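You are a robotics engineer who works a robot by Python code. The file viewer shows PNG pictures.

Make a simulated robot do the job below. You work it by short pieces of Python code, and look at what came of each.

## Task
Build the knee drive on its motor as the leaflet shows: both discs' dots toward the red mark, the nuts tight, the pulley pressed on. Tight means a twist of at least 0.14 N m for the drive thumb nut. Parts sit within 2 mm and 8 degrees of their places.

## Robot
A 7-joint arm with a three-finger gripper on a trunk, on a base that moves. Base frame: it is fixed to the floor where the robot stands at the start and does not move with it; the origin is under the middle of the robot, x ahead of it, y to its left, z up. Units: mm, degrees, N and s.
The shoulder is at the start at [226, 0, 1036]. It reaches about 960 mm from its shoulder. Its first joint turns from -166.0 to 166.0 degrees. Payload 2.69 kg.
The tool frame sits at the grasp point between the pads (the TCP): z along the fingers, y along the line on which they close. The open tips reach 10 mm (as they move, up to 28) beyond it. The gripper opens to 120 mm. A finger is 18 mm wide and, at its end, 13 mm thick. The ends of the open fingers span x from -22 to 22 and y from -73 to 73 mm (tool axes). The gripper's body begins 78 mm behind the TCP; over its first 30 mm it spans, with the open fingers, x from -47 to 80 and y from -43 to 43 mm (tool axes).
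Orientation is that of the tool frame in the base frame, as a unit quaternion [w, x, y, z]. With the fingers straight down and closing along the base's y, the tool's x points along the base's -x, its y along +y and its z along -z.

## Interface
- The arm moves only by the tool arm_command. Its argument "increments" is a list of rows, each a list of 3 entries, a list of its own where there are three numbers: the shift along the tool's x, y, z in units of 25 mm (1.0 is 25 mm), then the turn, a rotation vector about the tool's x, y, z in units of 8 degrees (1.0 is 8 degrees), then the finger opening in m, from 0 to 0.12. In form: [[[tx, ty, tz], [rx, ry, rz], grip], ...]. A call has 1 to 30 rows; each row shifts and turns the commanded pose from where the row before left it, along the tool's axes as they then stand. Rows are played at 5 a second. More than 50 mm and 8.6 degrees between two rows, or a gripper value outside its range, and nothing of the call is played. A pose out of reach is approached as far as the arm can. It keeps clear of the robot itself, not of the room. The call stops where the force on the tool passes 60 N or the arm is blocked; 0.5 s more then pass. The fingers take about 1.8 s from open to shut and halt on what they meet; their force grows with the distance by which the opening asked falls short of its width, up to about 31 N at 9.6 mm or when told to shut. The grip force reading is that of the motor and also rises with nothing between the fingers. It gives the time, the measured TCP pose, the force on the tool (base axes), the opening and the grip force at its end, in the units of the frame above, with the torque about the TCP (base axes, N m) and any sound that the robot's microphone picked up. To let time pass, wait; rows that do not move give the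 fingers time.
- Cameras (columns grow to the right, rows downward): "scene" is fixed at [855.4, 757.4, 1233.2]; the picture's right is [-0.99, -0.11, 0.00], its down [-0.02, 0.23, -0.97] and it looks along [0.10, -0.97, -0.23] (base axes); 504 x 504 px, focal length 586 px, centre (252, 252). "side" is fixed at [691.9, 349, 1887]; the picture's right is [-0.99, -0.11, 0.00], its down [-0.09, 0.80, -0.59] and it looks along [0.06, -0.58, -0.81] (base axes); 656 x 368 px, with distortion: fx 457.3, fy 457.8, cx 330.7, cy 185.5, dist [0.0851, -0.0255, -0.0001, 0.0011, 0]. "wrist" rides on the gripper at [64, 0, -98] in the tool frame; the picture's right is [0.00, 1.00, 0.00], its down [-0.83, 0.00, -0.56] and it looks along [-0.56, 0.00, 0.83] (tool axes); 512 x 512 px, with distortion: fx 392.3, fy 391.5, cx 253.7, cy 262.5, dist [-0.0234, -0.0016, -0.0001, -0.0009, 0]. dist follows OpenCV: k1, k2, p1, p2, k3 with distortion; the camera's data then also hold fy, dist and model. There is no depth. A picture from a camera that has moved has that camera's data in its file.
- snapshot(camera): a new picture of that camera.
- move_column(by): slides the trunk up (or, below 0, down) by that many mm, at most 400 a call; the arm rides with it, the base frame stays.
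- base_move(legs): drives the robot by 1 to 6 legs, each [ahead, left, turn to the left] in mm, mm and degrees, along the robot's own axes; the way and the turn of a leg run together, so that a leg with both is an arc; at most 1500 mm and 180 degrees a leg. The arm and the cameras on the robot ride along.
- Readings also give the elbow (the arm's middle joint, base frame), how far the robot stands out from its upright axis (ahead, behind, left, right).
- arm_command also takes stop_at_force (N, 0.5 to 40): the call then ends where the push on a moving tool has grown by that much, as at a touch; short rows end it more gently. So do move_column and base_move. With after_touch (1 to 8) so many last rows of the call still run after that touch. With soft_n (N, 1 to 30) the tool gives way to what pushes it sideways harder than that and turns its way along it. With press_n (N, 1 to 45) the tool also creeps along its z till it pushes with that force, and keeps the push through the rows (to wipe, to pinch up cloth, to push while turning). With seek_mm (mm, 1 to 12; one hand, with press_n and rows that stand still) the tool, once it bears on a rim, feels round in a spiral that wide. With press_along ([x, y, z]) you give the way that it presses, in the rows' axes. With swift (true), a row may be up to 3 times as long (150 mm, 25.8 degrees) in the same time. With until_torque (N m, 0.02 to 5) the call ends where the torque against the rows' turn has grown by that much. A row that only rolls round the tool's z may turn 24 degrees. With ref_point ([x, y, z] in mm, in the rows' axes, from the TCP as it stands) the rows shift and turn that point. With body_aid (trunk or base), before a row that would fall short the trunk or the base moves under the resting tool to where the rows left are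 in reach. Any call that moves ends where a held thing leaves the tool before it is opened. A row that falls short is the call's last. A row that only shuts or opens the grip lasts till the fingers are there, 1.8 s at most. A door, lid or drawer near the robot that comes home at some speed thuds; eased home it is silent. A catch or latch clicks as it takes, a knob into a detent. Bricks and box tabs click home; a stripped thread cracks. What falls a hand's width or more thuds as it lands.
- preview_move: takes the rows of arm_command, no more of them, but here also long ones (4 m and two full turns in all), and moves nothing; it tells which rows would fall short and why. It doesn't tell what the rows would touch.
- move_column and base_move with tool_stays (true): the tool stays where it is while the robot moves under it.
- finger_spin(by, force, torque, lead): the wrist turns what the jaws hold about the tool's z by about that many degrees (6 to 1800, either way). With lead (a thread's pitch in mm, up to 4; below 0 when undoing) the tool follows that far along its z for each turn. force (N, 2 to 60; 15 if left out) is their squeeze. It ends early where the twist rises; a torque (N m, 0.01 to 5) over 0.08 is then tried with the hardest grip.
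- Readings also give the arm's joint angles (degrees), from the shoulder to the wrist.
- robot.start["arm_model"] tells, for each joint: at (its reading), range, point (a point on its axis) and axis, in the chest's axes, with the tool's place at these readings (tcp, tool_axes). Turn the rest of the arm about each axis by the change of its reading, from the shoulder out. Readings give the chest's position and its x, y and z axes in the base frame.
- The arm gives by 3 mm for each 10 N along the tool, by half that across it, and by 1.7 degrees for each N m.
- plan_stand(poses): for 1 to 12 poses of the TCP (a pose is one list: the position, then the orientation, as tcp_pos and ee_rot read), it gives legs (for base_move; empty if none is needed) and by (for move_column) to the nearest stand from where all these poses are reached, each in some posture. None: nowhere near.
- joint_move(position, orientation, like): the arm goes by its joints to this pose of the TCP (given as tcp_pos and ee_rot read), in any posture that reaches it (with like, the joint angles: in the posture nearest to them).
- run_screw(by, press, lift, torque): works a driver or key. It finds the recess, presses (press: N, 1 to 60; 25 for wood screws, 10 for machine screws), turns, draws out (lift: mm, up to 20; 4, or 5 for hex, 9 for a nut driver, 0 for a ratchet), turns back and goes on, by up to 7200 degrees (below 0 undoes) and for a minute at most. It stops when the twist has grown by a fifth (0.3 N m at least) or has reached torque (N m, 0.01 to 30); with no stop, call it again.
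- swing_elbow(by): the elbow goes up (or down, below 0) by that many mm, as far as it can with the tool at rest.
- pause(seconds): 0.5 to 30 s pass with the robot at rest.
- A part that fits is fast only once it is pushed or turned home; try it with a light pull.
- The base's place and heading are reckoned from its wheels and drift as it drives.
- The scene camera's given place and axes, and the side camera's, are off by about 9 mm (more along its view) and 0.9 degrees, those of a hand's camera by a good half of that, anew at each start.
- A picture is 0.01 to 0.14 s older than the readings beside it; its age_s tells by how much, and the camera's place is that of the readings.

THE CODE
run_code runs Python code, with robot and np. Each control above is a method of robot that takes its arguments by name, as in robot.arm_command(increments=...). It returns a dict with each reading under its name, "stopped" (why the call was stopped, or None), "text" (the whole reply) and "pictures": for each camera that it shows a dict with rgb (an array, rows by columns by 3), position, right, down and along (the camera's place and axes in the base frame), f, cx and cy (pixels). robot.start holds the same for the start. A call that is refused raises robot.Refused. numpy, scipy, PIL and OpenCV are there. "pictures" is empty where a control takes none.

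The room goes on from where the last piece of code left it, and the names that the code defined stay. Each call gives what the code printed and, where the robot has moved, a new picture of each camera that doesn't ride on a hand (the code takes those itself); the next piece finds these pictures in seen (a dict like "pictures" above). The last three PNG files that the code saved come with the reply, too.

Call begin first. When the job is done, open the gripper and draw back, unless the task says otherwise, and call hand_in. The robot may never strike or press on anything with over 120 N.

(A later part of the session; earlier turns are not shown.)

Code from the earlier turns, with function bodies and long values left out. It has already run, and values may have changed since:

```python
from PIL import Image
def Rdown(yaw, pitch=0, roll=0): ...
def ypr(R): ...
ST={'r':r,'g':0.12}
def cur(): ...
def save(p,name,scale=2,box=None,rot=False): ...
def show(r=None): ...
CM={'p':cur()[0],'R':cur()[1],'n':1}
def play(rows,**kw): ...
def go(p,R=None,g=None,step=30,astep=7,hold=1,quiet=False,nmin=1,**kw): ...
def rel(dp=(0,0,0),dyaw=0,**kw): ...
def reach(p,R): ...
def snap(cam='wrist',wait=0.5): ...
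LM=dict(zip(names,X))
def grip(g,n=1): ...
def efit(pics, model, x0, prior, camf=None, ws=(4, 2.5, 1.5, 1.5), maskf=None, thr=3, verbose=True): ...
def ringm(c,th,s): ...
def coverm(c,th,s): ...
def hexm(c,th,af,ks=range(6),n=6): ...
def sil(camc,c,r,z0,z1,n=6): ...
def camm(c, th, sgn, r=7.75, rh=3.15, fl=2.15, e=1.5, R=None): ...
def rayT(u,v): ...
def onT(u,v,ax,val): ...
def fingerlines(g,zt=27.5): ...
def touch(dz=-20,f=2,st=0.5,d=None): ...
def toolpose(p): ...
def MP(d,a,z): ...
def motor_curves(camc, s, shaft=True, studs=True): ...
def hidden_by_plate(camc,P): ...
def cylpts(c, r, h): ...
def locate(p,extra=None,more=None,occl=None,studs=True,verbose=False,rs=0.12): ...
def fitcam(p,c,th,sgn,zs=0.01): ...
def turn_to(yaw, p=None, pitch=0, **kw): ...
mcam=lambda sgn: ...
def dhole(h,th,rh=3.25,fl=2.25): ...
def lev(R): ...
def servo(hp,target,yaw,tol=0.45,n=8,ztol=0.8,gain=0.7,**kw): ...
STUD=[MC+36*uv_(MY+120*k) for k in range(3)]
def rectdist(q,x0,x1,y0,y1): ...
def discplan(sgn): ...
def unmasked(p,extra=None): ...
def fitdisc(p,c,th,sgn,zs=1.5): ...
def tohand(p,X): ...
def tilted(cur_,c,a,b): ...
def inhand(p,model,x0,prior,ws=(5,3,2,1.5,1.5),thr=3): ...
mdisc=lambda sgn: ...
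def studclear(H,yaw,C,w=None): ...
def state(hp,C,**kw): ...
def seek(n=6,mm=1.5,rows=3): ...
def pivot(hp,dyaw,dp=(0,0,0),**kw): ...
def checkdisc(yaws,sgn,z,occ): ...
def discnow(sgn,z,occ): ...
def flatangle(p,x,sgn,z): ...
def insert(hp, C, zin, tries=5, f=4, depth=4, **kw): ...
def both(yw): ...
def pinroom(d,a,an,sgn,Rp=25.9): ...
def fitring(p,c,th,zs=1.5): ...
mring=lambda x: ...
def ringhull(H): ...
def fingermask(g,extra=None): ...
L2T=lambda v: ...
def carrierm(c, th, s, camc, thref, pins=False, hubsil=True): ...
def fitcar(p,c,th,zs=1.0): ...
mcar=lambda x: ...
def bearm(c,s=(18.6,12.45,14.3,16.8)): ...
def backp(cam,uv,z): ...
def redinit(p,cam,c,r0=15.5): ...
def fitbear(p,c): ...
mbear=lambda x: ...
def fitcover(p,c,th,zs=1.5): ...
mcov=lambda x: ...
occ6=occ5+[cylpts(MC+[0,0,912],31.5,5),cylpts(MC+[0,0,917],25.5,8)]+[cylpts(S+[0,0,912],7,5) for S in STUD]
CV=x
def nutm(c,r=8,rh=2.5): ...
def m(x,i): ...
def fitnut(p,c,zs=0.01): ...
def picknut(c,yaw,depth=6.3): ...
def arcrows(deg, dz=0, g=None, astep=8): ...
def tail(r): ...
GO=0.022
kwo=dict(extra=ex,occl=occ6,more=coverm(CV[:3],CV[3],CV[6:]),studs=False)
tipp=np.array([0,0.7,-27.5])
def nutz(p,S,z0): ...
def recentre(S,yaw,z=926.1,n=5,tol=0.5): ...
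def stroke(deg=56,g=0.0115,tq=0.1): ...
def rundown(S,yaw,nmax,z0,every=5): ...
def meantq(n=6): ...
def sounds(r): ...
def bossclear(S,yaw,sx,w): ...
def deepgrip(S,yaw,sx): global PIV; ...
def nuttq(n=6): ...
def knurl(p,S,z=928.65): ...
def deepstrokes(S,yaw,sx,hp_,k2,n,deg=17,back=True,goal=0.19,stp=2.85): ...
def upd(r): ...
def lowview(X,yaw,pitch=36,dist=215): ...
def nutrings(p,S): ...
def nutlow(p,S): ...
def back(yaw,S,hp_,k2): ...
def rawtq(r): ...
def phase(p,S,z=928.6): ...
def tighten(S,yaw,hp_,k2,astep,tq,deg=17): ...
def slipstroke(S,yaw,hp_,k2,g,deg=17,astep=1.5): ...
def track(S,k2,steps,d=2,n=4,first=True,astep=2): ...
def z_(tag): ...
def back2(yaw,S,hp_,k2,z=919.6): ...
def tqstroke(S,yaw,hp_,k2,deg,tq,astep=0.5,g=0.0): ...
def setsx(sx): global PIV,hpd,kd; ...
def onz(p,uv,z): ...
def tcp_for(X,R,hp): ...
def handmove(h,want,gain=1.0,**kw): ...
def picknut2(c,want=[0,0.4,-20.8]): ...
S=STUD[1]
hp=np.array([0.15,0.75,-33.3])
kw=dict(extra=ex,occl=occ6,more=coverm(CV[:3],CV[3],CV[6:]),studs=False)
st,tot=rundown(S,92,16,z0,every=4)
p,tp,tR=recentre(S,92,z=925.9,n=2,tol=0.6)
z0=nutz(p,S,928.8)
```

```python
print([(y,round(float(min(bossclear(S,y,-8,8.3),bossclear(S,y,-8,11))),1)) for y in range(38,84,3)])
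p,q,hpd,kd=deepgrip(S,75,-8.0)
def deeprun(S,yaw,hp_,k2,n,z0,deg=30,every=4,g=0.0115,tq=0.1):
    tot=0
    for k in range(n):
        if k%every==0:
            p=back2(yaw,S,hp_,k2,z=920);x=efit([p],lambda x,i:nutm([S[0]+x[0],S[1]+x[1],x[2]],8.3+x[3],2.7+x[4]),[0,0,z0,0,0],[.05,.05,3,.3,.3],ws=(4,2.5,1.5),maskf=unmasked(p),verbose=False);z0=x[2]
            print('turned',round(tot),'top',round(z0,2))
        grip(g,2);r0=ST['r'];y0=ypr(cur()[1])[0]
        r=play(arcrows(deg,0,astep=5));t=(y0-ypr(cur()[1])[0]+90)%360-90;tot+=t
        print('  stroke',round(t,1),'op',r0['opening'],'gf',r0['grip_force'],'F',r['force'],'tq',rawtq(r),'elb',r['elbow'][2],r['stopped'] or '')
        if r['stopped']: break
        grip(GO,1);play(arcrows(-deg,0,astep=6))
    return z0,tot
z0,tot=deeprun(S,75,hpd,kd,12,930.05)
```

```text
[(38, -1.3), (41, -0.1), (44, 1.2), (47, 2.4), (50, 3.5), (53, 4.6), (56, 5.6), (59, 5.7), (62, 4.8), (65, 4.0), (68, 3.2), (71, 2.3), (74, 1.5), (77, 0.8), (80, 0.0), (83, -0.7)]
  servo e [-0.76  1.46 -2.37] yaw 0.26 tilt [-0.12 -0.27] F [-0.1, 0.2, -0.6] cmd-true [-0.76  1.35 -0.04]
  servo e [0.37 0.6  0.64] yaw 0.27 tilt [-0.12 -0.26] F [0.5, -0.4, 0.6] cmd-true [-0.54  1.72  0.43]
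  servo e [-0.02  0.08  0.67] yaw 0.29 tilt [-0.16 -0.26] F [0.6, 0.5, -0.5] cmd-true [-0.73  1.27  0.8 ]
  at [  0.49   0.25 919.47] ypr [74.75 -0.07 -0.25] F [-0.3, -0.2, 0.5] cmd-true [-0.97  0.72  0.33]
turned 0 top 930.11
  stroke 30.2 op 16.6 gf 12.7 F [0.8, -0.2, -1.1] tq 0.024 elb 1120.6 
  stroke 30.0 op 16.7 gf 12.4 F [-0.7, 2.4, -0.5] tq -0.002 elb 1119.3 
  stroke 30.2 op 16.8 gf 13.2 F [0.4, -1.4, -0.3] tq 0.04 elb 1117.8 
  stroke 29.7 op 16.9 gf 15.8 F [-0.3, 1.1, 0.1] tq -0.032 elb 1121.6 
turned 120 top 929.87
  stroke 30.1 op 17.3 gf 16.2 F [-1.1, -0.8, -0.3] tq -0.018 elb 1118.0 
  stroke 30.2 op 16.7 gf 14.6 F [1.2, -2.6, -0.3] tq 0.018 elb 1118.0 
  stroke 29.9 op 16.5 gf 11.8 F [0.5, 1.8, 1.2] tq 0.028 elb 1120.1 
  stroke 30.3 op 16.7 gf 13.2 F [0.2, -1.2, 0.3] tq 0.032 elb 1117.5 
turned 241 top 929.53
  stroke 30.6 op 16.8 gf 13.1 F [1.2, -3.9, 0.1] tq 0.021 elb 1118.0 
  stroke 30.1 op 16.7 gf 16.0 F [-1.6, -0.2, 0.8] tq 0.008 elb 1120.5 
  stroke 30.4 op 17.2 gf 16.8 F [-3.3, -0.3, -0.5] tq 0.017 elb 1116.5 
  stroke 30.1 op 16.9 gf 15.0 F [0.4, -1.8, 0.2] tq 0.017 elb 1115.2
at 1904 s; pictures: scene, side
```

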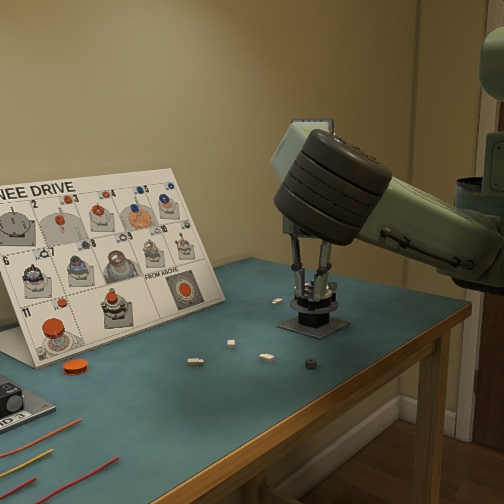

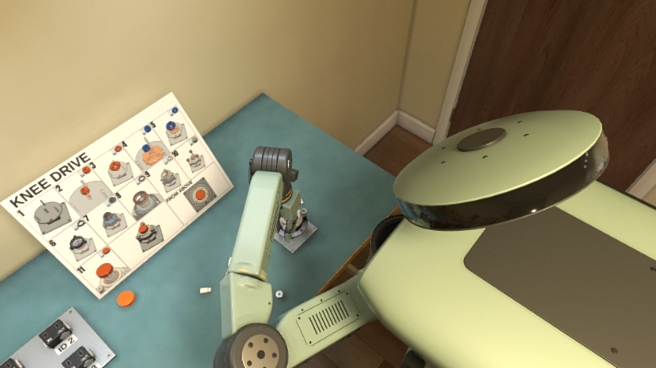

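```python
z0,tot=deeprun(S,75,hpd,kd,14,929.25,every=3)
p=back2(75,S,hpd,kd,z=920);print(nutz(p,S,928.6));save(p,'w',1.5)
```

```text
turned 0 top 929.3
  stroke 30.1 op 16.8 gf 12.7 F [0.1, -0.1, -3.1] tq 0.019 elb 1118.0 
  stroke 30.1 op 16.8 gf 12.3 F [-1.3, 3.7, 0.6] tq 0.058 elb 1121.2 
  stroke 30.1 op 17.3 gf 13.7 F [0.7, -1.2, 0.5] tq 0.039 elb 1114.6 
turned 90 top 929.27
  stroke 29.7 op 16.8 gf 12.8 F [1.3, 0.4, -0.2] tq 0.025 elb 1118.3 
  stroke 30.0 op 17.3 gf 16.1 F [2.4, 6.4, 0.6] tq 0.083 elb 1118.1 
  stroke 29.6 op 16.2 gf 13.4 F [2.6, 7.2, 0.1] tq 0.087 elb 1117.4 
turned 180 top 929.27
  stroke 29.3 op 16.9 gf 14.9 F [3.3, 6.5, -0.2] tq 0.029 elb 1112.5 
  stroke 30.1 op 16.4 gf 13.3 F [3.8, 7.2, -0.3] tq 0.02 elb 1110.8 
  stroke 30.2 op 16.6 gf 13.6 F [1.5, 6.8, 0.1] tq 0.051 elb 1118.1 
turned 269 top 929.2
  stroke 29.3 op 16.2 gf 14.2 F [0.8, 6.1, -1.1] tq 0.061 elb 1114.2 
  stroke 30.1 op 16.8 gf 13.2 F [1.2, 3.3, 3.3] tq 0.062 elb 1114.8 
  stroke 29.7 op 17.0 gf 15.0 F [2.2, 3.6, -0.2] tq 0.058 elb 1111.6 
turned 359 top 929.14
  stroke 29.8 op 16.5 gf 14.1 F [7.3, 3.4, 0.6] tq 0.099 elb 1113.0 
  stroke 29.7 op 16.8 gf 13.3 F [5.5, 3.6, 3.0] tq 0.1 elb 1118.2 
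929.2114664524898
at 1995 s; pictures: scene, side, w.png
```

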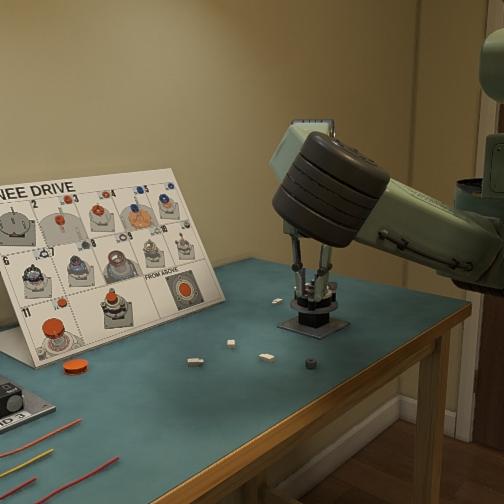

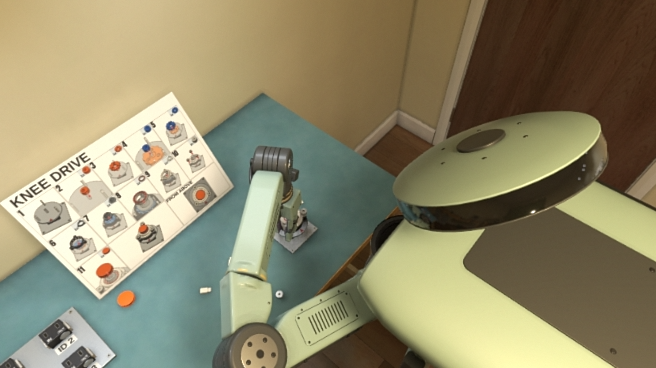

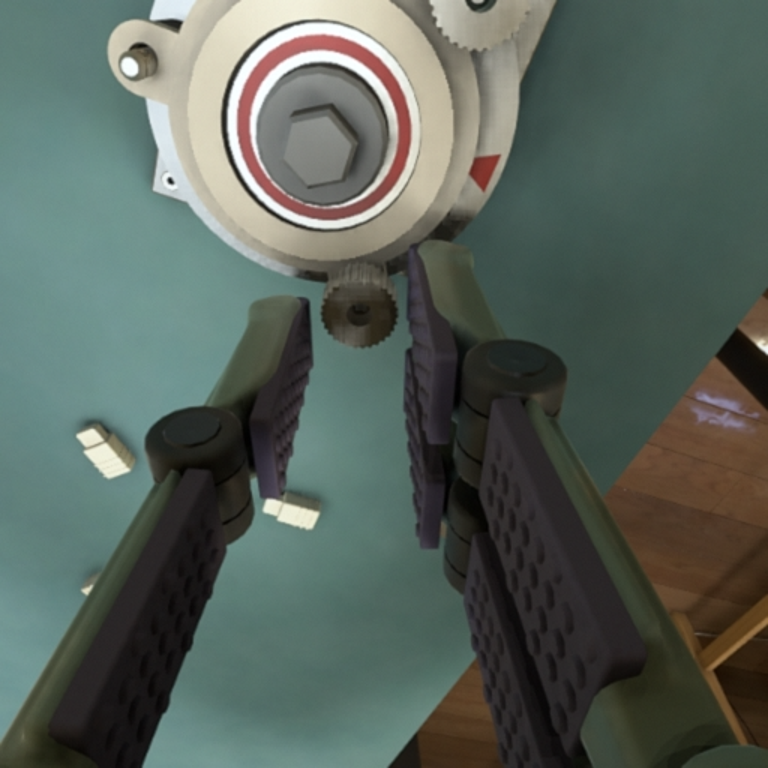

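```python
r=touch(28,4,1.2)
turn_to(-52,[S[0],S[1],CM['p'][2]])
print([(y,round(float(bossclear(S,y,8.5,8.3)),1)) for y in range(-88,-46,3)])
p,q,hpd,kd=deepgrip(S,-53,8.5);show();print(ST['r']['joint angles'])
def fullstroke(S,yaw,hp_,k2,deg,d=3,astep=0.5,stop=0.21):
    p=back2(yaw,S,hp_,k2);ph=phase(p,S);print('start phase',ph)
    grip(0.0,3);last=ph[1];tot=0;hi=0
    for k in range(int(round(deg/d))):
        r=play(arcrows(d,0,astep=astep));t=rawtq(r)
        p=snap(wait=0.5);tp,tR=locate(p,**k2);ph=phase(p,S);dph=(last-ph[1]+4)%12-4;last=ph[1];tot+=dph
        h=tohand(p,S+[0,0,928.6])
        print('  yaw',round(ypr(tR)[0],1),'nut +',round(dph,1),'sum',round(tot,1),'(',ph[0],ph[2],') tq',t,'rest',rawtq(ST['r']),'Fh',lev(tR).inv().apply(r['force']).round(1),'h',h.round(1),'elb',r['elbow'][2],r['stopped'] or '')
        hi+=t>=stop
        if r['stopped'] or hi>=2: break
    return p,tot
p,tot=fullstroke(S,-53,hpd,kd,27);save(p,'w',1.5)
```

```text
t 2004.2 pos [874.5, -204.6, 976.6] ypr [-52.21   0.41  -0.57] F [0.0, 0.8, -0.9] Tq [-0.01, -0.02, 0.0] open 22.1 gf 0.1 elb [874.1, 146.9, 1125.3] stop None
   err [0.56 0.58 0.7 ] J [-78.6, 103.5, 60.1, 132.9, 59.1, 100.6, 137.6]
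[(-88, 0.7), (-85, 1.5), (-82, 2.2), (-79, 3.0), (-76, 3.8), (-73, 4.6), (-70, 5.4), (-67, 6.2), (-64, 5.7), (-61, 4.7), (-58, 3.6), (-55, 2.5), (-52, 1.4), (-49, 0.3)]
  servo e [ -0.54   0.15 -21.49] yaw 0.11 tilt [0.18 0.15] F [-0.3, 0.9, -0.6] cmd-true [-0.54  0.13  0.31]
  servo e [-0.06  0.19 -0.24] yaw 0.09 tilt [0.22 0.14] F [-0.4, 0.2, 0.2] cmd-true [-0.57  0.2   0.02]
  at [ -0.29   0.51 918.55] ypr [-53.12   0.23   0.1 ] F [0.3, 0.0, 0.2] cmd-true [-0.1  -0.44  1.05]
t 2011.3 pos [868.7, -198.0, 946.6] ypr [-53.08   0.15   0.2 ] F [0.3, 0.0, 0.2] Tq [0.01, 0.0, 0.0] open 22.1 gf 0.1 elb [874.0, 159.1, 1110.9] stop None
[-80.0, 100.8, 63.9, 137.7, 63.5, 98.7, 137.2]
start phase (30, 6.89, 5585, array([-0. ,  0.1]))
  yaw -56.2 nut + 2.8 sum 2.8 ( 30 3692 ) tq 0.112 rest 0.014 Fh [-1.2 -2.5  0.1] h [  8.3   0.  -18.4] elb 1106.0 
  yaw -59.2 nut + 2.7 sum 5.5 ( 30 4163 ) tq 0.087 rest 0.054 Fh [ 0.7 -4.4 -0. ] h [  8.3   0.  -18.4] elb 1102.5 
  yaw -62.2 nut + 2.6 sum 8.1 ( 30 4638 ) tq 0.142 rest 0.032 Fh [-1.9 -2.6 -0.8] h [  8.2   0.  -18.4] elb 1100.9 
  yaw -65.2 nut + 2.4 sum 10.5 ( 30 4274 ) tq 0.062 rest 0.08 Fh [ 2.  -2.6  0.4] h [  8.2   0.1 -18.5] elb 1098.8 
  yaw -68.2 nut + 2.5 sum 13.0 ( 30 3649 ) tq 0.117 rest 0.021 Fh [ 1.  -6.6 -0.5] h [  8.1   0.  -18.4] elb 1095.9 
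  yaw -71.2 nut + 2.2 sum 15.2 ( 30 3869 ) tq 0.174 rest 0.078 Fh [ 3.4 -6.3 -0.1] h [  8.1   0.1 -18.4] elb 1087.2 
  yaw -74.1 nut + 1.3 sum 16.5 ( 30 4306 ) tq 0.148 rest 0.062 Fh [ 1.4 -4.5 -0.8] h [  8.1   0.1 -18.4] elb 1086.3 
  yaw -76.9 nut + 0.8 sum 17.3 ( 30 3102 ) tq 0.116 rest 0.083 Fh [ 2.5 -5.4 -0.2] h [  8.3   0.  -18.4] elb 1082.9 
  yaw -80.4 nut + -0.1 sum 17.1 ( 30 3845 ) tq 0.062 rest 0.032 Fh [ 1.2 -6.1 -0.7] h [  8.7  -0.1 -18.3] elb 1081.1
at 2033 s; pictures: scene, side, w.png
```

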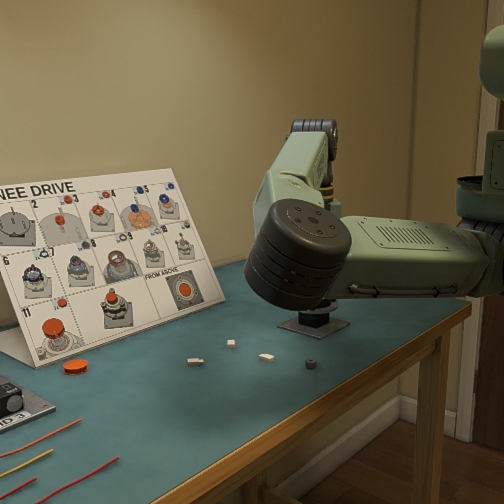

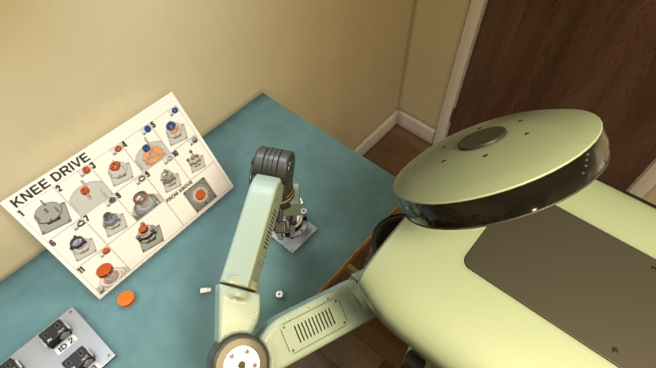

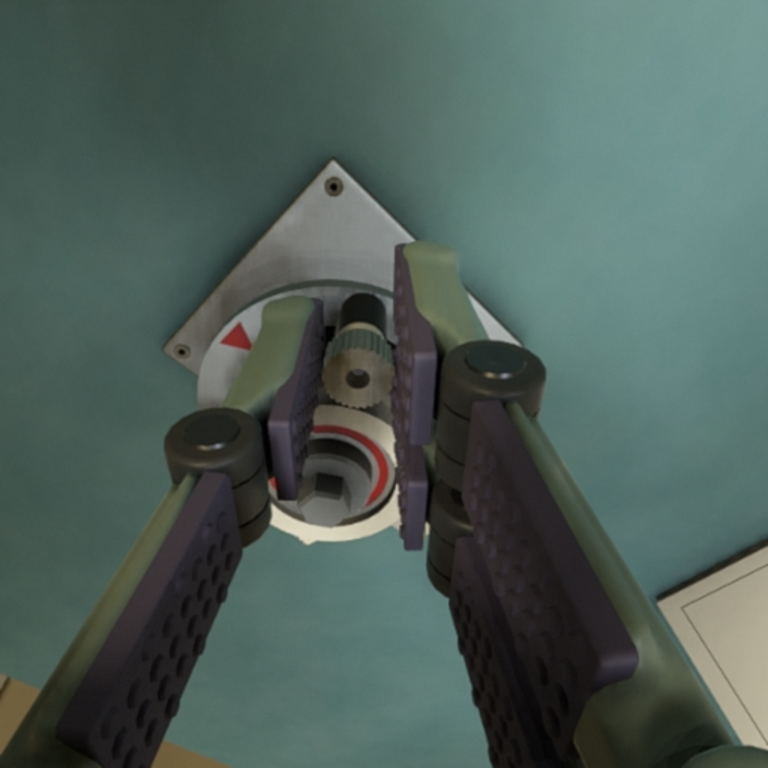

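```python
p,tot=fullstroke(S,-53,hpd,kd,30);save(p,'w',1.5)
```

```text
start phase (30, 1.78, 5807, array([-0. ,  0.2]))
  yaw -55.8 nut + 0.5 sum 0.5 ( 30 4496 ) tq 0.128 rest 0.046 Fh [-1.  -2.1  2.1] h [  8.9  -0.1 -18.3] elb 1106.5 
  yaw -58.9 nut + 1.1 sum 1.6 ( 30 3676 ) tq 0.161 rest 0.084 Fh [-1.3 -2.5  3.5] h [  8.8  -0.  -18.2] elb 1101.1 
  yaw -61.9 nut + 2.2 sum 3.8 ( 30 4814 ) tq 0.117 rest 0.07 Fh [ 0.2 -4.3  2.3] h [  8.8  -0.  -18.2] elb 1098.1 
  yaw -64.9 nut + 2.4 sum 6.2 ( 30 4979 ) tq 0.152 rest 0.07 Fh [-1.1 -2.6  3.3] h [  8.8   0.  -18.1] elb 1094.6 
  yaw -67.8 nut + 2.9 sum 9.2 ( 30 4015 ) tq 0.155 rest 0.068 Fh [-1.5 -3.   3.6] h [  8.8   0.  -18.1] elb 1090.9 
  yaw -70.9 nut + 2.7 sum 11.9 ( 30 4256 ) tq 0.154 rest 0.056 Fh [ 0.8 -4.   3.3] h [  8.8   0.  -18. ] elb 1085.1 
  yaw -74.0 nut + 2.7 sum 14.6 ( 30 3542 ) tq 0.178 rest 0.088 Fh [ 1.8 -3.3  2.9] h [  8.8   0.  -18. ] elb 1081.7 
  yaw -77.2 nut + 2.4 sum 17.0 ( 30 3675 ) tq 0.153 rest 0.089 Fh [ 2.4 -6.2  1.7] h [  8.9  -0.  -17.8] elb 1077.4 
  yaw -79.8 nut + 2.3 sum 19.3 ( 30 3754 ) tq 0.129 rest 0.051 Fh [-0.6 -4.6 -0.7] h [  8.9  -0.1 -17.8] elb 1081.5 
  yaw -83.0 nut + 2.7 sum 22.0 ( 30 4012 ) tq 0.179 rest 0.085 Fh [ 1.9 -5.8  3.1] h [  9.   -0.1 -17.7] elb 1076.1
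at 2060 s; pictures: scene, side, w.png
```

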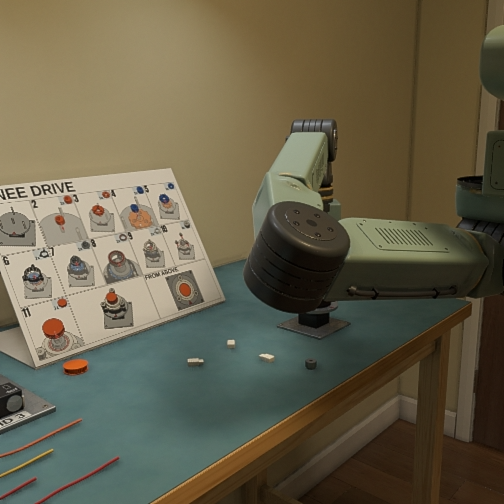

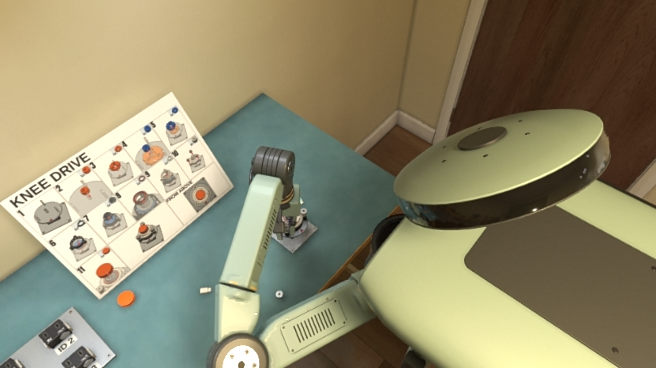

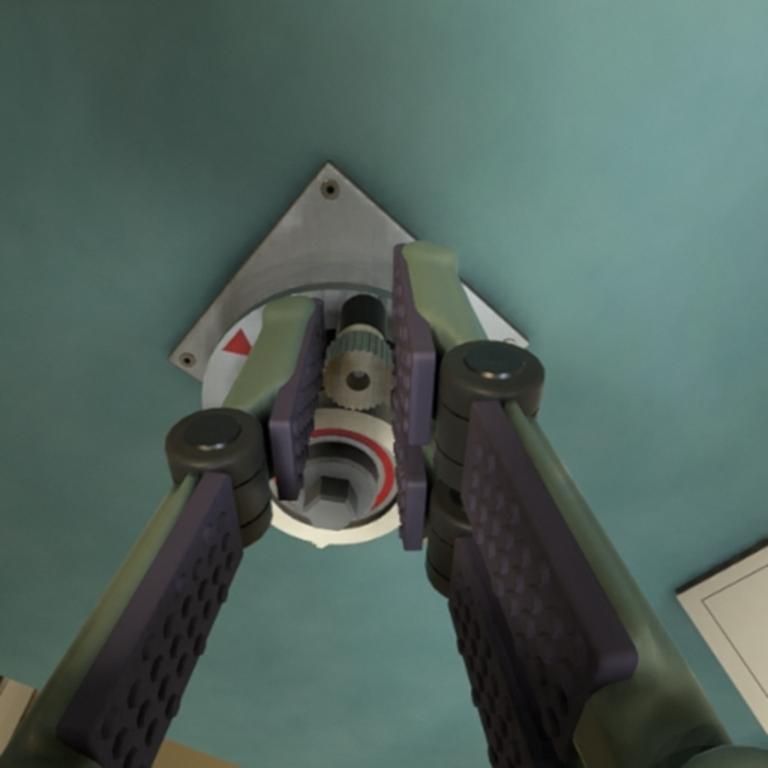

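```python
p,tot=fullstroke(S,-53,hpd,kd,30,stop=0.205)
```

```text
start phase (30, 3.68, 5099, array([-0. ,  0.2]))
  yaw -55.9 nut + 2.7 sum 2.7 ( 30 3791 ) tq 0.162 rest 0.062 Fh [-0.4 -0.2  0.8] h [  8.7   0.  -18.8] elb 1102.8 
  yaw -58.5 nut + 2.3 sum 4.9 ( 30 4904 ) tq 0.162 rest 0.072 Fh [2.7 2.2 0.4] h [  8.8   0.1 -18.8] elb 1102.1 
  yaw -61.8 nut + 3.1 sum 8.1 ( 30 4338 ) tq 0.155 rest 0.074 Fh [-1.8 -3.   0.7] h [  8.8   0.  -18.8] elb 1100.7 
  yaw -64.9 nut + 2.8 sum 10.8 ( 30 3827 ) tq 0.194 rest 0.065 Fh [ 1.6 -3.9  0.2] h [  8.8   0.  -18.7] elb 1094.3 
  yaw -67.6 nut + 2.5 sum 13.3 ( 28 4175 ) tq 0.196 rest 0.074 Fh [ 1.7 -3.1  0.5] h [  8.7   0.  -18.7] elb 1090.6 
  yaw -70.8 nut + 1.8 sum 15.2 ( 30 3763 ) tq 0.104 rest 0.088 Fh [-0.7 -2.8  0.4] h [  8.8   0.  -18.7] elb 1088.2 
  yaw -73.9 nut + 1.2 sum 16.4 ( 30 4384 ) tq 0.165 rest 0.068 Fh [ 1.7 -4.  -0.4] h [  8.7   0.1 -18.6] elb 1080.4 
  yaw -76.7 nut + 0.9 sum 17.3 ( 30 4073 ) tq 0.162 rest 0.089 Fh [ 3.4 -3.8  0.7] h [  8.9   0.  -18.6] elb 1079.3 
  yaw -80.1 nut + 0.0 sum 17.3 ( 28 2929 ) tq -0.008 rest -0.039 Fh [-0.9 -4.9 -0.2] h [  9.3  -0.1 -18.7] elb 1078.4 
  yaw -82.9 nut + -0.1 sum 17.2 ( 30 4068 ) tq -0.007 rest -0.029 Fh [ 1.1 -2.8  1.3] h [  9.7  -0.3 -18.7] elb 1072.5
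at 2087 s; pictures: scene, side
```

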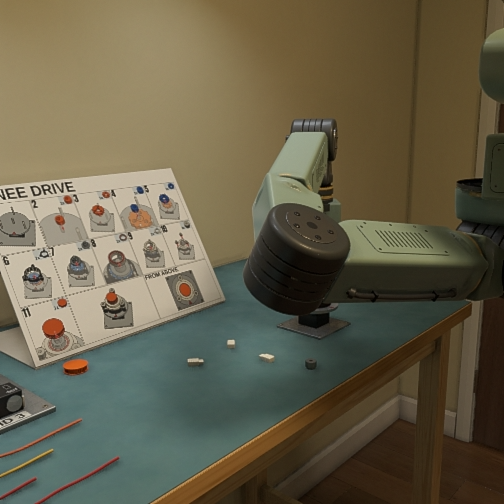

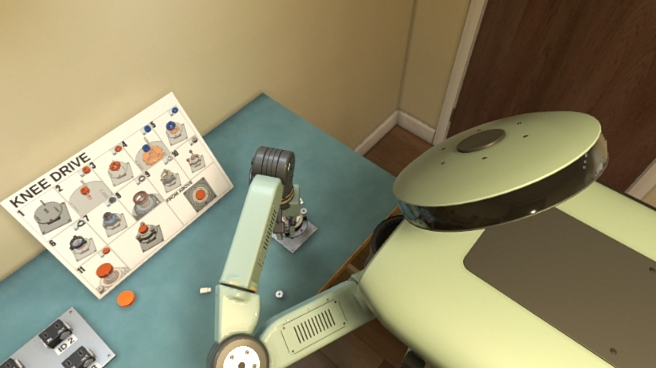

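```python
p,tot=fullstroke(S,-53,hpd,kd,27,stop=0.2)
grip(GO,1);grip(GO,2);p=snap();locate(p,**kd);print(phase(p,S))
r=touch(30,4,1.2);show()
```

```text
start phase (30, 10.63, 5420, array([-0.1,  0.2]))
  yaw -55.8 nut + 0.1 sum 0.1 ( 30 4314 ) tq 0.072 rest -0.024 Fh [-0.2  0.9  1.1] h [  8.8  -0.1 -18.8] elb 1104.5 
  yaw -58.8 nut + 0.3 sum 0.4 ( 30 5146 ) tq 0.179 rest 0.097 Fh [-0.6  0.1  2.7] h [  9.   -0.  -18.8] elb 1102.3 
  yaw -61.6 nut + 0.5 sum 0.9 ( 30 4944 ) tq 0.058 rest 0.052 Fh [1.4 3.8 0.4] h [  9.2   0.  -18.7] elb 1099.7 
  yaw -64.9 nut + 1.9 sum 2.8 ( 30 5507 ) tq 0.233 rest 0.092 Fh [ 0.9 -2.8  0.4] h [  9.2   0.  -18.7] elb 1092.7 
  yaw -67.9 nut + 2.5 sum 5.3 ( 30 4797 ) tq 0.198 rest 0.064 Fh [ 2.1 -1.   0.1] h [  9.2   0.  -18.6] elb 1088.5 
  yaw -70.9 nut + 2.0 sum 7.3 ( 30 3923 ) tq 0.23 rest 0.087 Fh [ 1.2 -1.2  2.3] h [  9.2   0.1 -18.6] elb 1086.4 
(30, 3.43, 6428, array([-0. ,  0.2]))
t 2112.3 pos [871.8, -195.6, 977.1] ypr [-70.88   0.25   0.04] F [0.3, 0.2, -1.1] Tq [-0.04, -0.01, 0.01] open 21.7 gf 0.2 elb [879.3, 150.5, 1102.8] stop None
at 2112 s; pictures: scene, side
```

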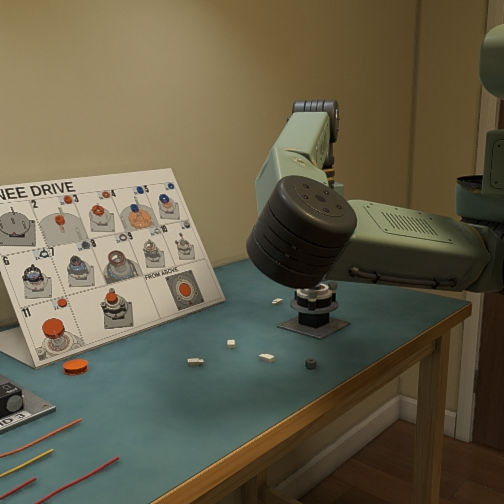

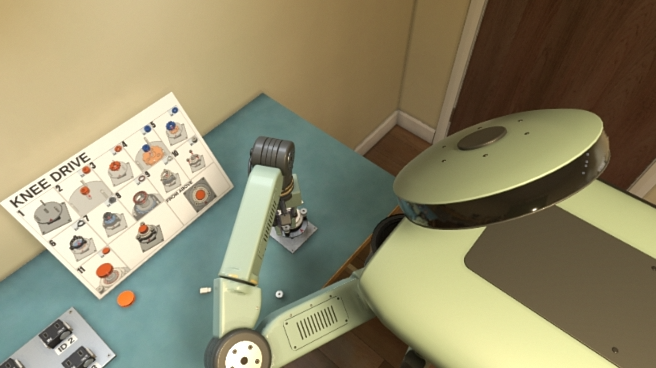

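```python
rel([0,0,25],quiet=True)
turn_to(110,[900,-170,1005],g=0.031)
c=LM['nC'].copy();c[2]=862.5
print([ (j['range']) for j in robot.start['arm_model']['joints']] if 'joints' in robot.start['arm_model'] else robot.start['arm_model'])
for yaw,pt in ((110,0),(146,0),(146,7)):
    for z in (960,884):
        print(yaw,pt,z,reach([c[0],c[1],z],Rdown(yaw,pt))[:200])
```

```text
t 2119.0 pos [898.8, -168.4, 1004.9] ypr [109.95   0.03   0.16] F [0.2, -0.1, 0.1] Tq [-0.01, 0.01, 0.02] open 30.2 gf 0.1 elb [816.1, 181.1, 1181.5] stop None
   err [-1.2  1.6 -0.1] J [-89.2, 111.5, 61.8, 129.6, 55.3, 96.1, -11.3]
{'at': [38.9, 109.59, 60.82, 98.65, 64.04, 113.81, 31.72], 'range': [[-164.0, 164.0], [-66.0, 124.0], [-147.0, 147.0], [2.0, 147.0], [-164.0, 164.0], [-115.0, 115.0], [-172.0, 172.0]], 'point': [[100.0, 0.0, 100.0], [100.0, 0.0, 0.0], [179.2, -63.9, 36.2], [340.1, -233.3, 136.9], [272.5, -312.5, 197.5], [82.0, -430.3, 296.4], [82.0, -430.3, 226.4]], 'axis': [[0.0, 0.0, -1.0], [-0.628, -0.7782, 0.0], [0.7332, -0.5916, 0.3353], [-0.0783, -0.5632, -0.8226], [-0.7781, -0.4813, 0.4036], [0.526, -0.8505, 0.0001], [0.0001, 0.0, -1.0]], 'slides': [False, False, False, False, False, False, False], 'tcp': [82.0, -430.3, 61.0], 'tool_axes': [[-1.0, -0.0003, -0.0001], [-0.0003, 1.0, 0.0], [0.0001, 0.0, -1.0]]}
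110 0 960 every row is in reach
110 0 884 every row is in reach
146 0 960 every row is in reach
146 0 884 every row is in reach
146 7 960 every row is in reach
146 7 884 every row is in reach
at 2119 s; pictures: scene, side
```

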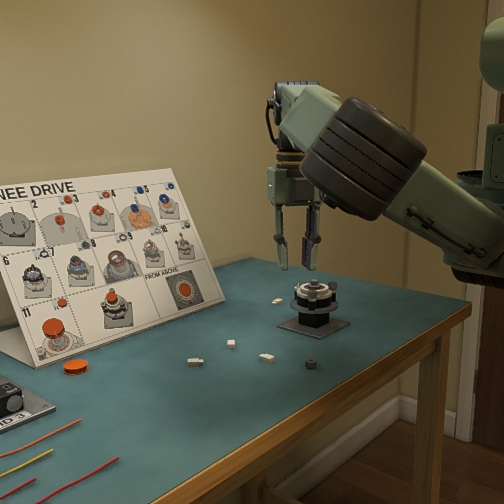

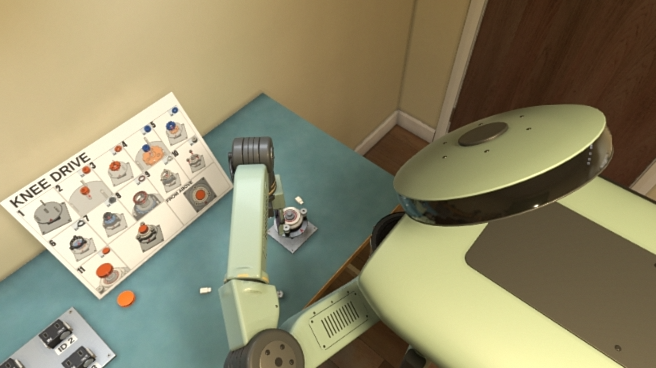

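```python
go([890,-110,1000],Rdown(135),step=15)
go([c[0],c[1],975],Rdown(146),step=12)
p=snap();save(p,'w',1.2)
```

```text
t 2120.6 pos [889.5, -110.8, 1000.3] ypr [135.08  -0.04   0.11] F [0.3, 0.3, 0.8] Tq [-0.02, 0.01, 0.02] open 30.2 gf 0.0 elb [751.9, 219.2, 1186.9] stop None
   err [-0.5 -0.8  0.3] J [-102.8, 111.9, 59.8, 133.6, 53.5, 94.6, -27.0]
t 2122.0 pos [873.0, -62.9, 973.6] ypr [145.7   -0.14   0.08] F [0.4, -0.1, -0.6] Tq [0.01, -0.04, 0.0] open 30.2 gf 0.0 elb [695.1, 251.9, 1162.6] stop None
   err [ 0.9  -0.43 -1.4 ] J [-113.3, 108.1, 60.5, 139.1, 56.0, 94.0, -31.0]
at 2123 s; pictures: scene, side, w.png
```

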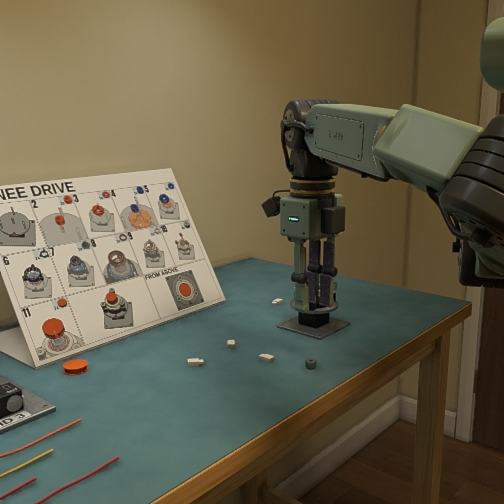

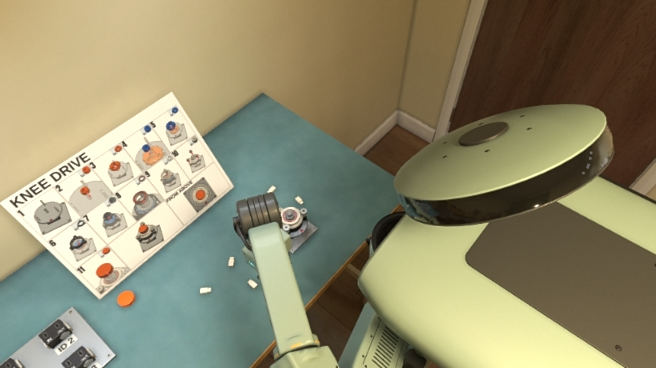

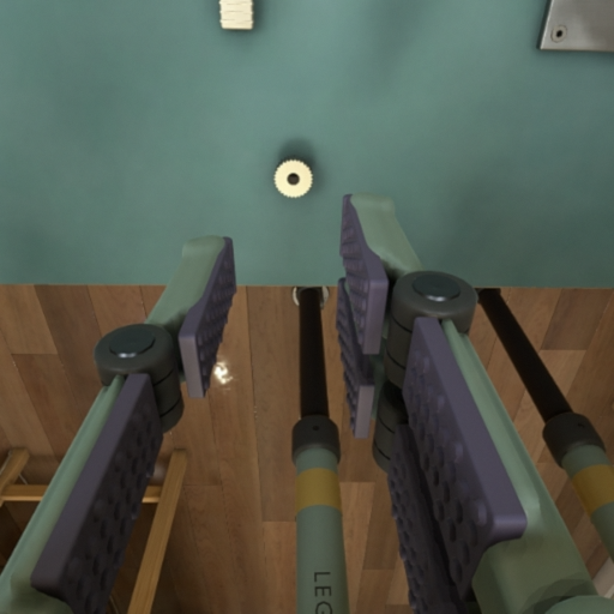

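```python
c,im=fitnut(p,c);print(c)
go([c[0],c[1],935],step=10,stop_at_force=5)
go([c[0],c[1],905],step=6,stop_at_force=5)
print(reach([c[0],c[1],883],Rdown(146)))
```

```text
fit [871.38 -62.75 862.5    0.03  -0.01] n 72 med 0.06 inl 1.0
[871.38 -62.75 862.5 ]
t 2124.5 pos [871.7, -60.9, 933.9] ypr [146.17  -0.11  -0.03] F [0.3, 0.2, 0.0] Tq [0.01, -0.03, 0.0] open 30.2 gf 0.1 elb [699.5, 253.2, 1149.7] stop None
   err [ 0.32  1.85 -1.1 ] J [-113.5, 106.1, 66.4, 142.9, 61.7, 90.5, -32.5]
t 2126.1 pos [871.0, -61.0, 903.7] ypr [146.03  -0.14   0.08] F [-0.6, 0.1, 1.4] Tq [0.0, 0.03, 0.02] open 30.2 gf 0.1 elb [701.4, 260.4, 1136.3] stop None
   err [-0.38  1.75 -1.3 ] J [-113.3, 104.7, 71.7, 145.1, 66.7, 87.9, -33.3]
every row is in reach
at 2126 s; pictures: scene, side
```

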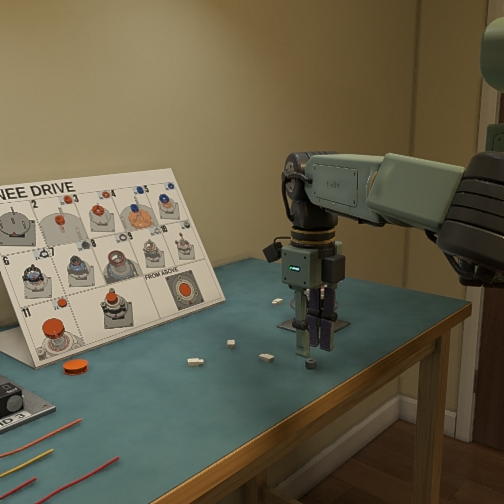

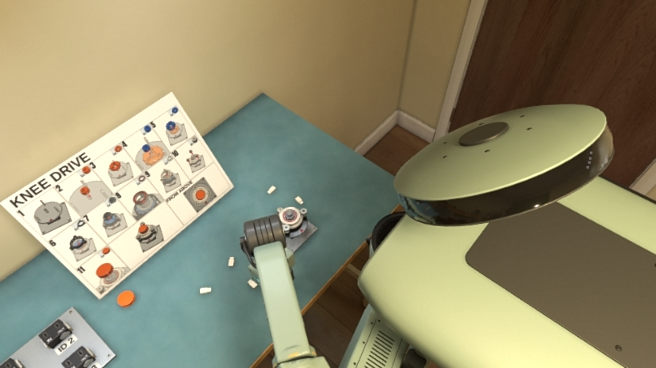

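```python
H,H2,im=picknut2(c);print(H,H2,ST['r']['joint angles']);Image.fromarray(np.array(im)).save('w.png')
```

```text
fit [871.89 -62.27 862.5    0.04   0.05] n 72 med 0.1 inl 1.0
fit [872.   -62.31 862.5    0.07   0.07] n 72 med 0.13 inl 1.0
[ -0.2   -0.79 -24.04]
fit [871.5  -62.55 862.5    0.06   0.07] n 72 med 0.17 inl 1.0
[ -0.87  -0.06 -22.01]
fit [871.49 -62.38 862.5    0.08   0.05] n 72 med 0.12 inl 1.0
[  0.64   0.03 -19.97]
fit [871.27 -61.61 862.5    0.1    0.08] n 72 med 0.18 inl 0.99
[  0.94  -0.11 -21.56]
fit [871.19 -61.91 862.5    0.1    0.1 ] n 72 med 0.15 inl 1.0
[  0.28   0.63 -20.51]
t 2134.4 pos [871.2, -60.8, 882.9] ypr [146.17  -0.25   0.04] F [0.8, -1.3, -0.7] Tq [0.0, 0.0, -0.02] open 15.3 gf 17.0 elb [706.5, 262.1, 1130.9] stop None
fit [ -0.37   0.72 -18.9   -0.     0.  ] n 45 med 0.08 inl 1.0
fit [  0.     0.7  -19.55   0.04   0.03] n 45 med 0.09 inl 1.0
[ -0.37   0.72 -18.9   -0.     0.  ] [  0.     0.7  -19.55   0.04   0.03] [-113.4, 104.9, 70.9, 144.4, 66.0, 88.3, -32.7]
at 2136 s; pictures: scene, side, w.png
```

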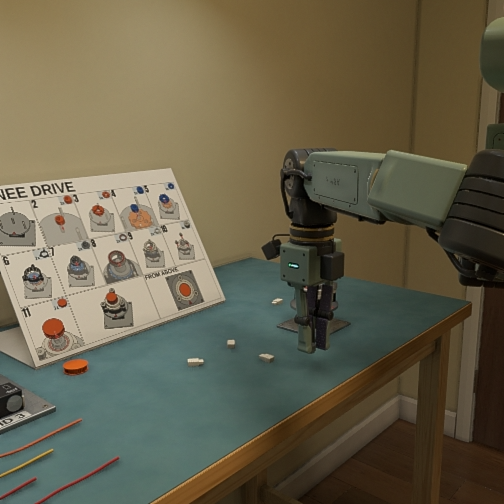

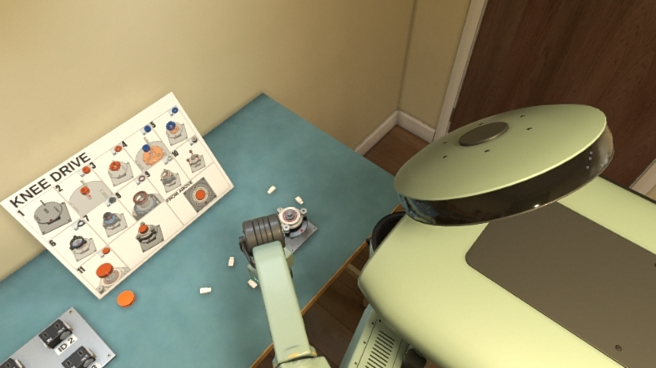

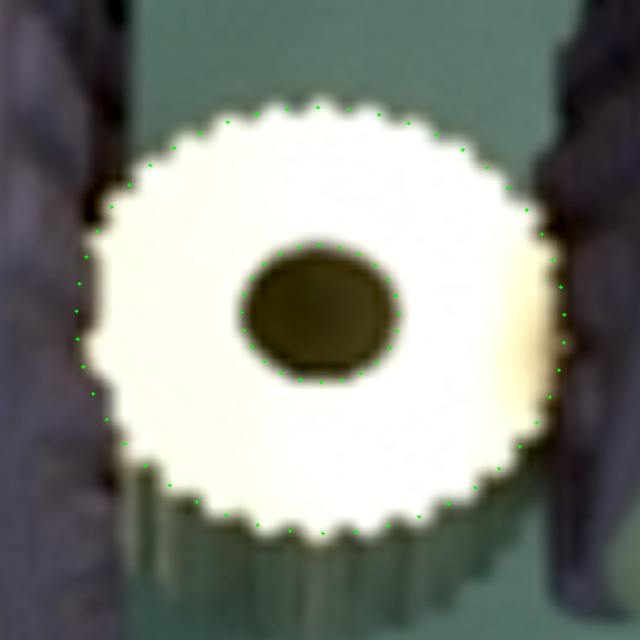

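```python
rel([0,0,-19],step=5,quiet=True)
r=touch(-9,1.5,0.33);show()
grip(0.026,2);grip(0.026,2)
want=np.array([0,0.5,-21.9])
for k in range(5):
    p=snap();c,im=fitnut(p,c);h=tohand(p,c);print(h)
    if np.abs(h-want).max()<0.6 or k==4: break
    handmove(h,want,0.6)
grip(0.009,3);show()
rel([0,0,25],step=6,quiet=True)
p=snap();H2,im=inhand(p,lambda x:nutm(x[:3],8.35+x[3],2.68+x[4]),[0,0.8,h[2],0,0],[.01,2,2,.3,.3],ws=(4,2.5,1.5));Image.fromarray(np.array(im)).save('w.png')
```

```text
t 2143.0 pos [871.0, -60.8, 882.6] ypr [146.17  -0.14   0.08] F [0.0, 0.2, -0.6] Tq [0.03, 0.02, -0.02] open 15.3 gf 16.3 elb [702.5, 259.4, 1130.4] stop stopped in row 25: the force on the tool changed by as much as was asked; the commanded pose now lies on the row's line, as far along as the tool got
fit [870.96 -61.64 862.5    0.07   0.06] n 72 med 0.09 inl 1.0
[  1.13   1.37 -20.2 ]
fit [870.71 -61.52 862.5    0.07   0.07] n 72 med 0.15 inl 1.0
[  0.26   0.75 -21.  ]
fit [870.48 -61.87 862.5    0.07   0.07] n 72 med 0.13 inl 1.0
[  0.31   0.76 -22.11]
t 2147.9 pos [870.7, -61.0, 885.4] ypr [146.17  -0.14   0.08] F [-0.2, 0.6, -0.7] Tq [0.02, -0.04, 0.01] open 15.2 gf 17.0 elb [700.8, 259.4, 1128.1] stop None
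fit [  0.     0.74 -21.34  -0.     0.03] n 45 med 0.09 inl 1.0
at 2150 s; pictures: scene, side, w.png
```

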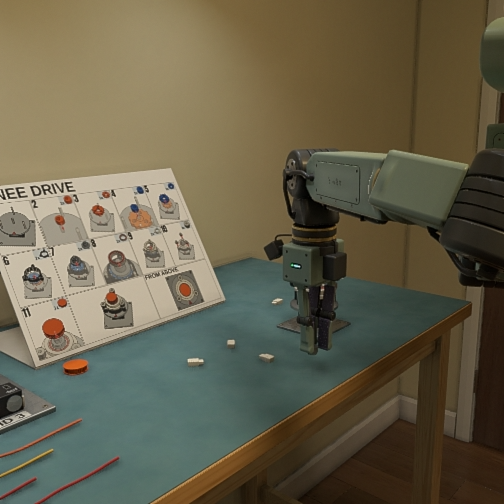

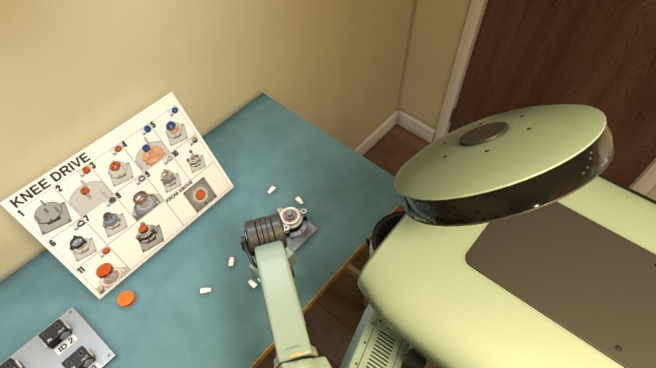

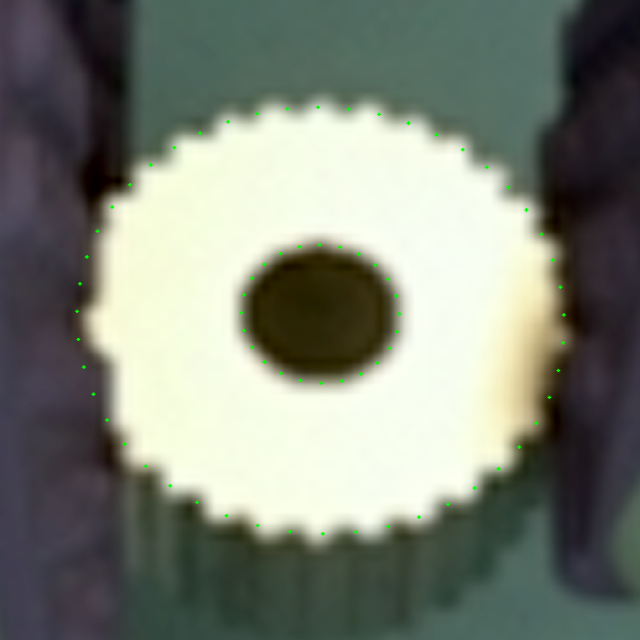

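```python
S=STUD[0];hp=np.array([0.05,0.74,-34.0]);ex=[cylpts([0,0.75,21.4],9,12.5)]
kw=dict(extra=ex,occl=occ6,more=coverm(CV[:3],CV[3],CV[6:]),studs=False)
go([c[0]+10,c[1]-10,1000],step=20,quiet=True)
turn_to(240,[S[0],S[1],995])
p,tp,tR=servo(hp,S+[0,0,940],240,tol=1.0,n=3,**kw)
p,tp,tR=servo(hp,S+[0,0,929],240,tol=0.8,n=3,gain=0.6,**kw)
p,tp,tR=servo(hp,S+[0,0,926.3],240,tol=0.5,n=6,gain=0.5,**kw);save(p,'w',1.5)
```

```text
t 2154.6 pos [899.0, -263.0, 994.4] ypr [-120.25    0.1    -0.06] F [-1.2, -0.2, -0.6] Tq [-0.03, -0.01, 0.01] open 15.2 gf 15.9 elb [887.0, 96.4, 1185.7] stop None
   err [-1.84 -1.56 -0.6 ] J [-70.7, 112.7, 68.0, 124.5, 58.9, 93.8, -152.4]
  servo e [  0.     0.97 -19.88] yaw 0.38 tilt [0.19 0.14] F [0.4, -0.3, 0.3] cmd-true [0.26 0.1  1.  ]
  servo e [-1.21 -1.71  0.57] yaw -0.06 tilt [-0.18 -0.29] F [0.4, 0.9, 0.2] cmd-true [-0.86 -0.95  1.37]
  servo e [-0.11  0.83  0.59] yaw -0.03 tilt [-0.17 -0.28] F [-0.4, 0.6, -0.1] cmd-true [-0.76 -0.21  1.43]
  servo e [ -0.11   0.84 -10.39] yaw -0.03 tilt [-0.17 -0.28] F [-0.3, 0.1, -0.3] cmd-true [-0.76 -0.2   1.45]
  servo e [ 0.53  0.46 -0.4 ] yaw -0.06 tilt [-0.17 -0.28] F [1.3, 0.1, -0.3] cmd-true [-0.36 -0.16  0.83]
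  servo e [ 0.55  0.46 -3.1 ] yaw -0.03 tilt [-0.18 -0.28] F [0.3, -0.5, -1.0] cmd-true [-0.34 -0.16  0.84]
  servo e [ 0.69 -0.6  -0.46] yaw -0.03 tilt [-0.16 -0.31] F [-0.4, 0.3, -0.7] cmd-true [ 0.02 -0.59  0.15]
  servo e [ 0.66 -0.37  0.6 ] yaw -0.02 tilt [ 0.23 -0.03] F [0.5, 0.3, 0.0] cmd-true [ 0.02 -0.79  0.65]
  servo e [-0.45  0.48 -0.37] yaw -0.02 tilt [ 0.24 -0.01] F [0.6, -0.3, -0.8] cmd-true [-0.53 -0.19  0.15]
  servo e [-0.31 -0.52  0.71] yaw -0.01 tilt [ 0.25 -0.03] F [-0.3, 0.5, -0.4] cmd-true [-0.51 -0.59  0.76]
  servo e [-0.43  0.47 -0.21] yaw -0.02 tilt [ 0.24 -0.02] F [-0.5, -0.7, -0.4] cmd-true [-0.66 -0.07  0.21]
at 2166 s; pictures: scene, side, w.png
```

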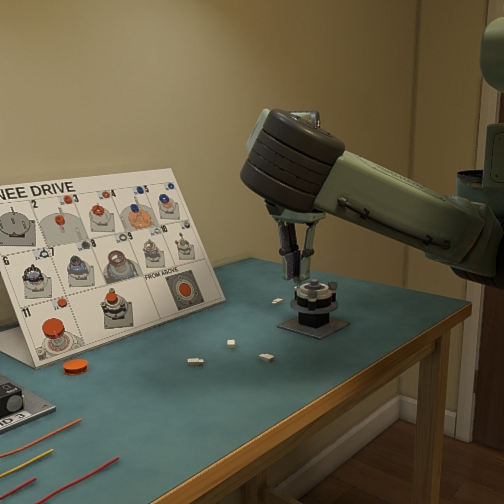

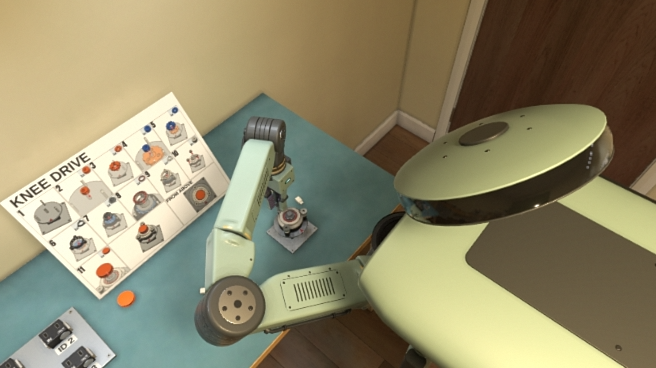

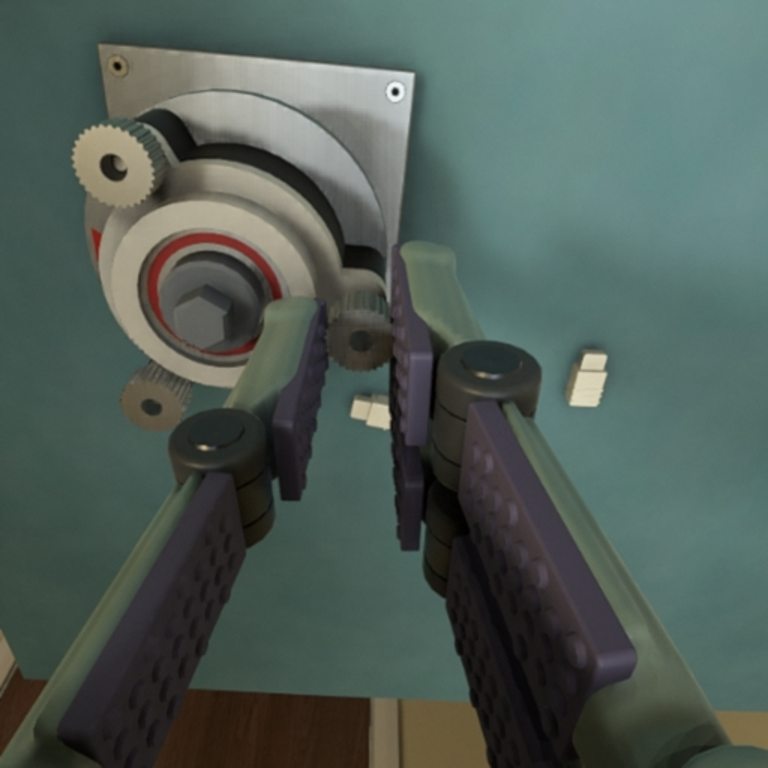

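```python
rel([-0.15,0.15,0],quiet=True)
r=touch(-7,3,0.3);show()
p,q=state(hp,S,**kw)
```

```text
t 2171.1 pos [898.8, -261.2, 954.6] ypr [-120.      0.08   -0.31] F [-0.9, 1.0, -0.5] Tq [0.0, 0.01, 0.0] open 15.2 gf 16.2 elb [894.9, 102.4, 1174.3] stop None
  at [  0.04  -0.14 921.29] ypr [-120.      0.24   -0.04] F [0.3, 0.2, -0.6] cmd-true [-0.57 -0.36 -1.4 ]
at 2172 s; pictures: scene, side
```

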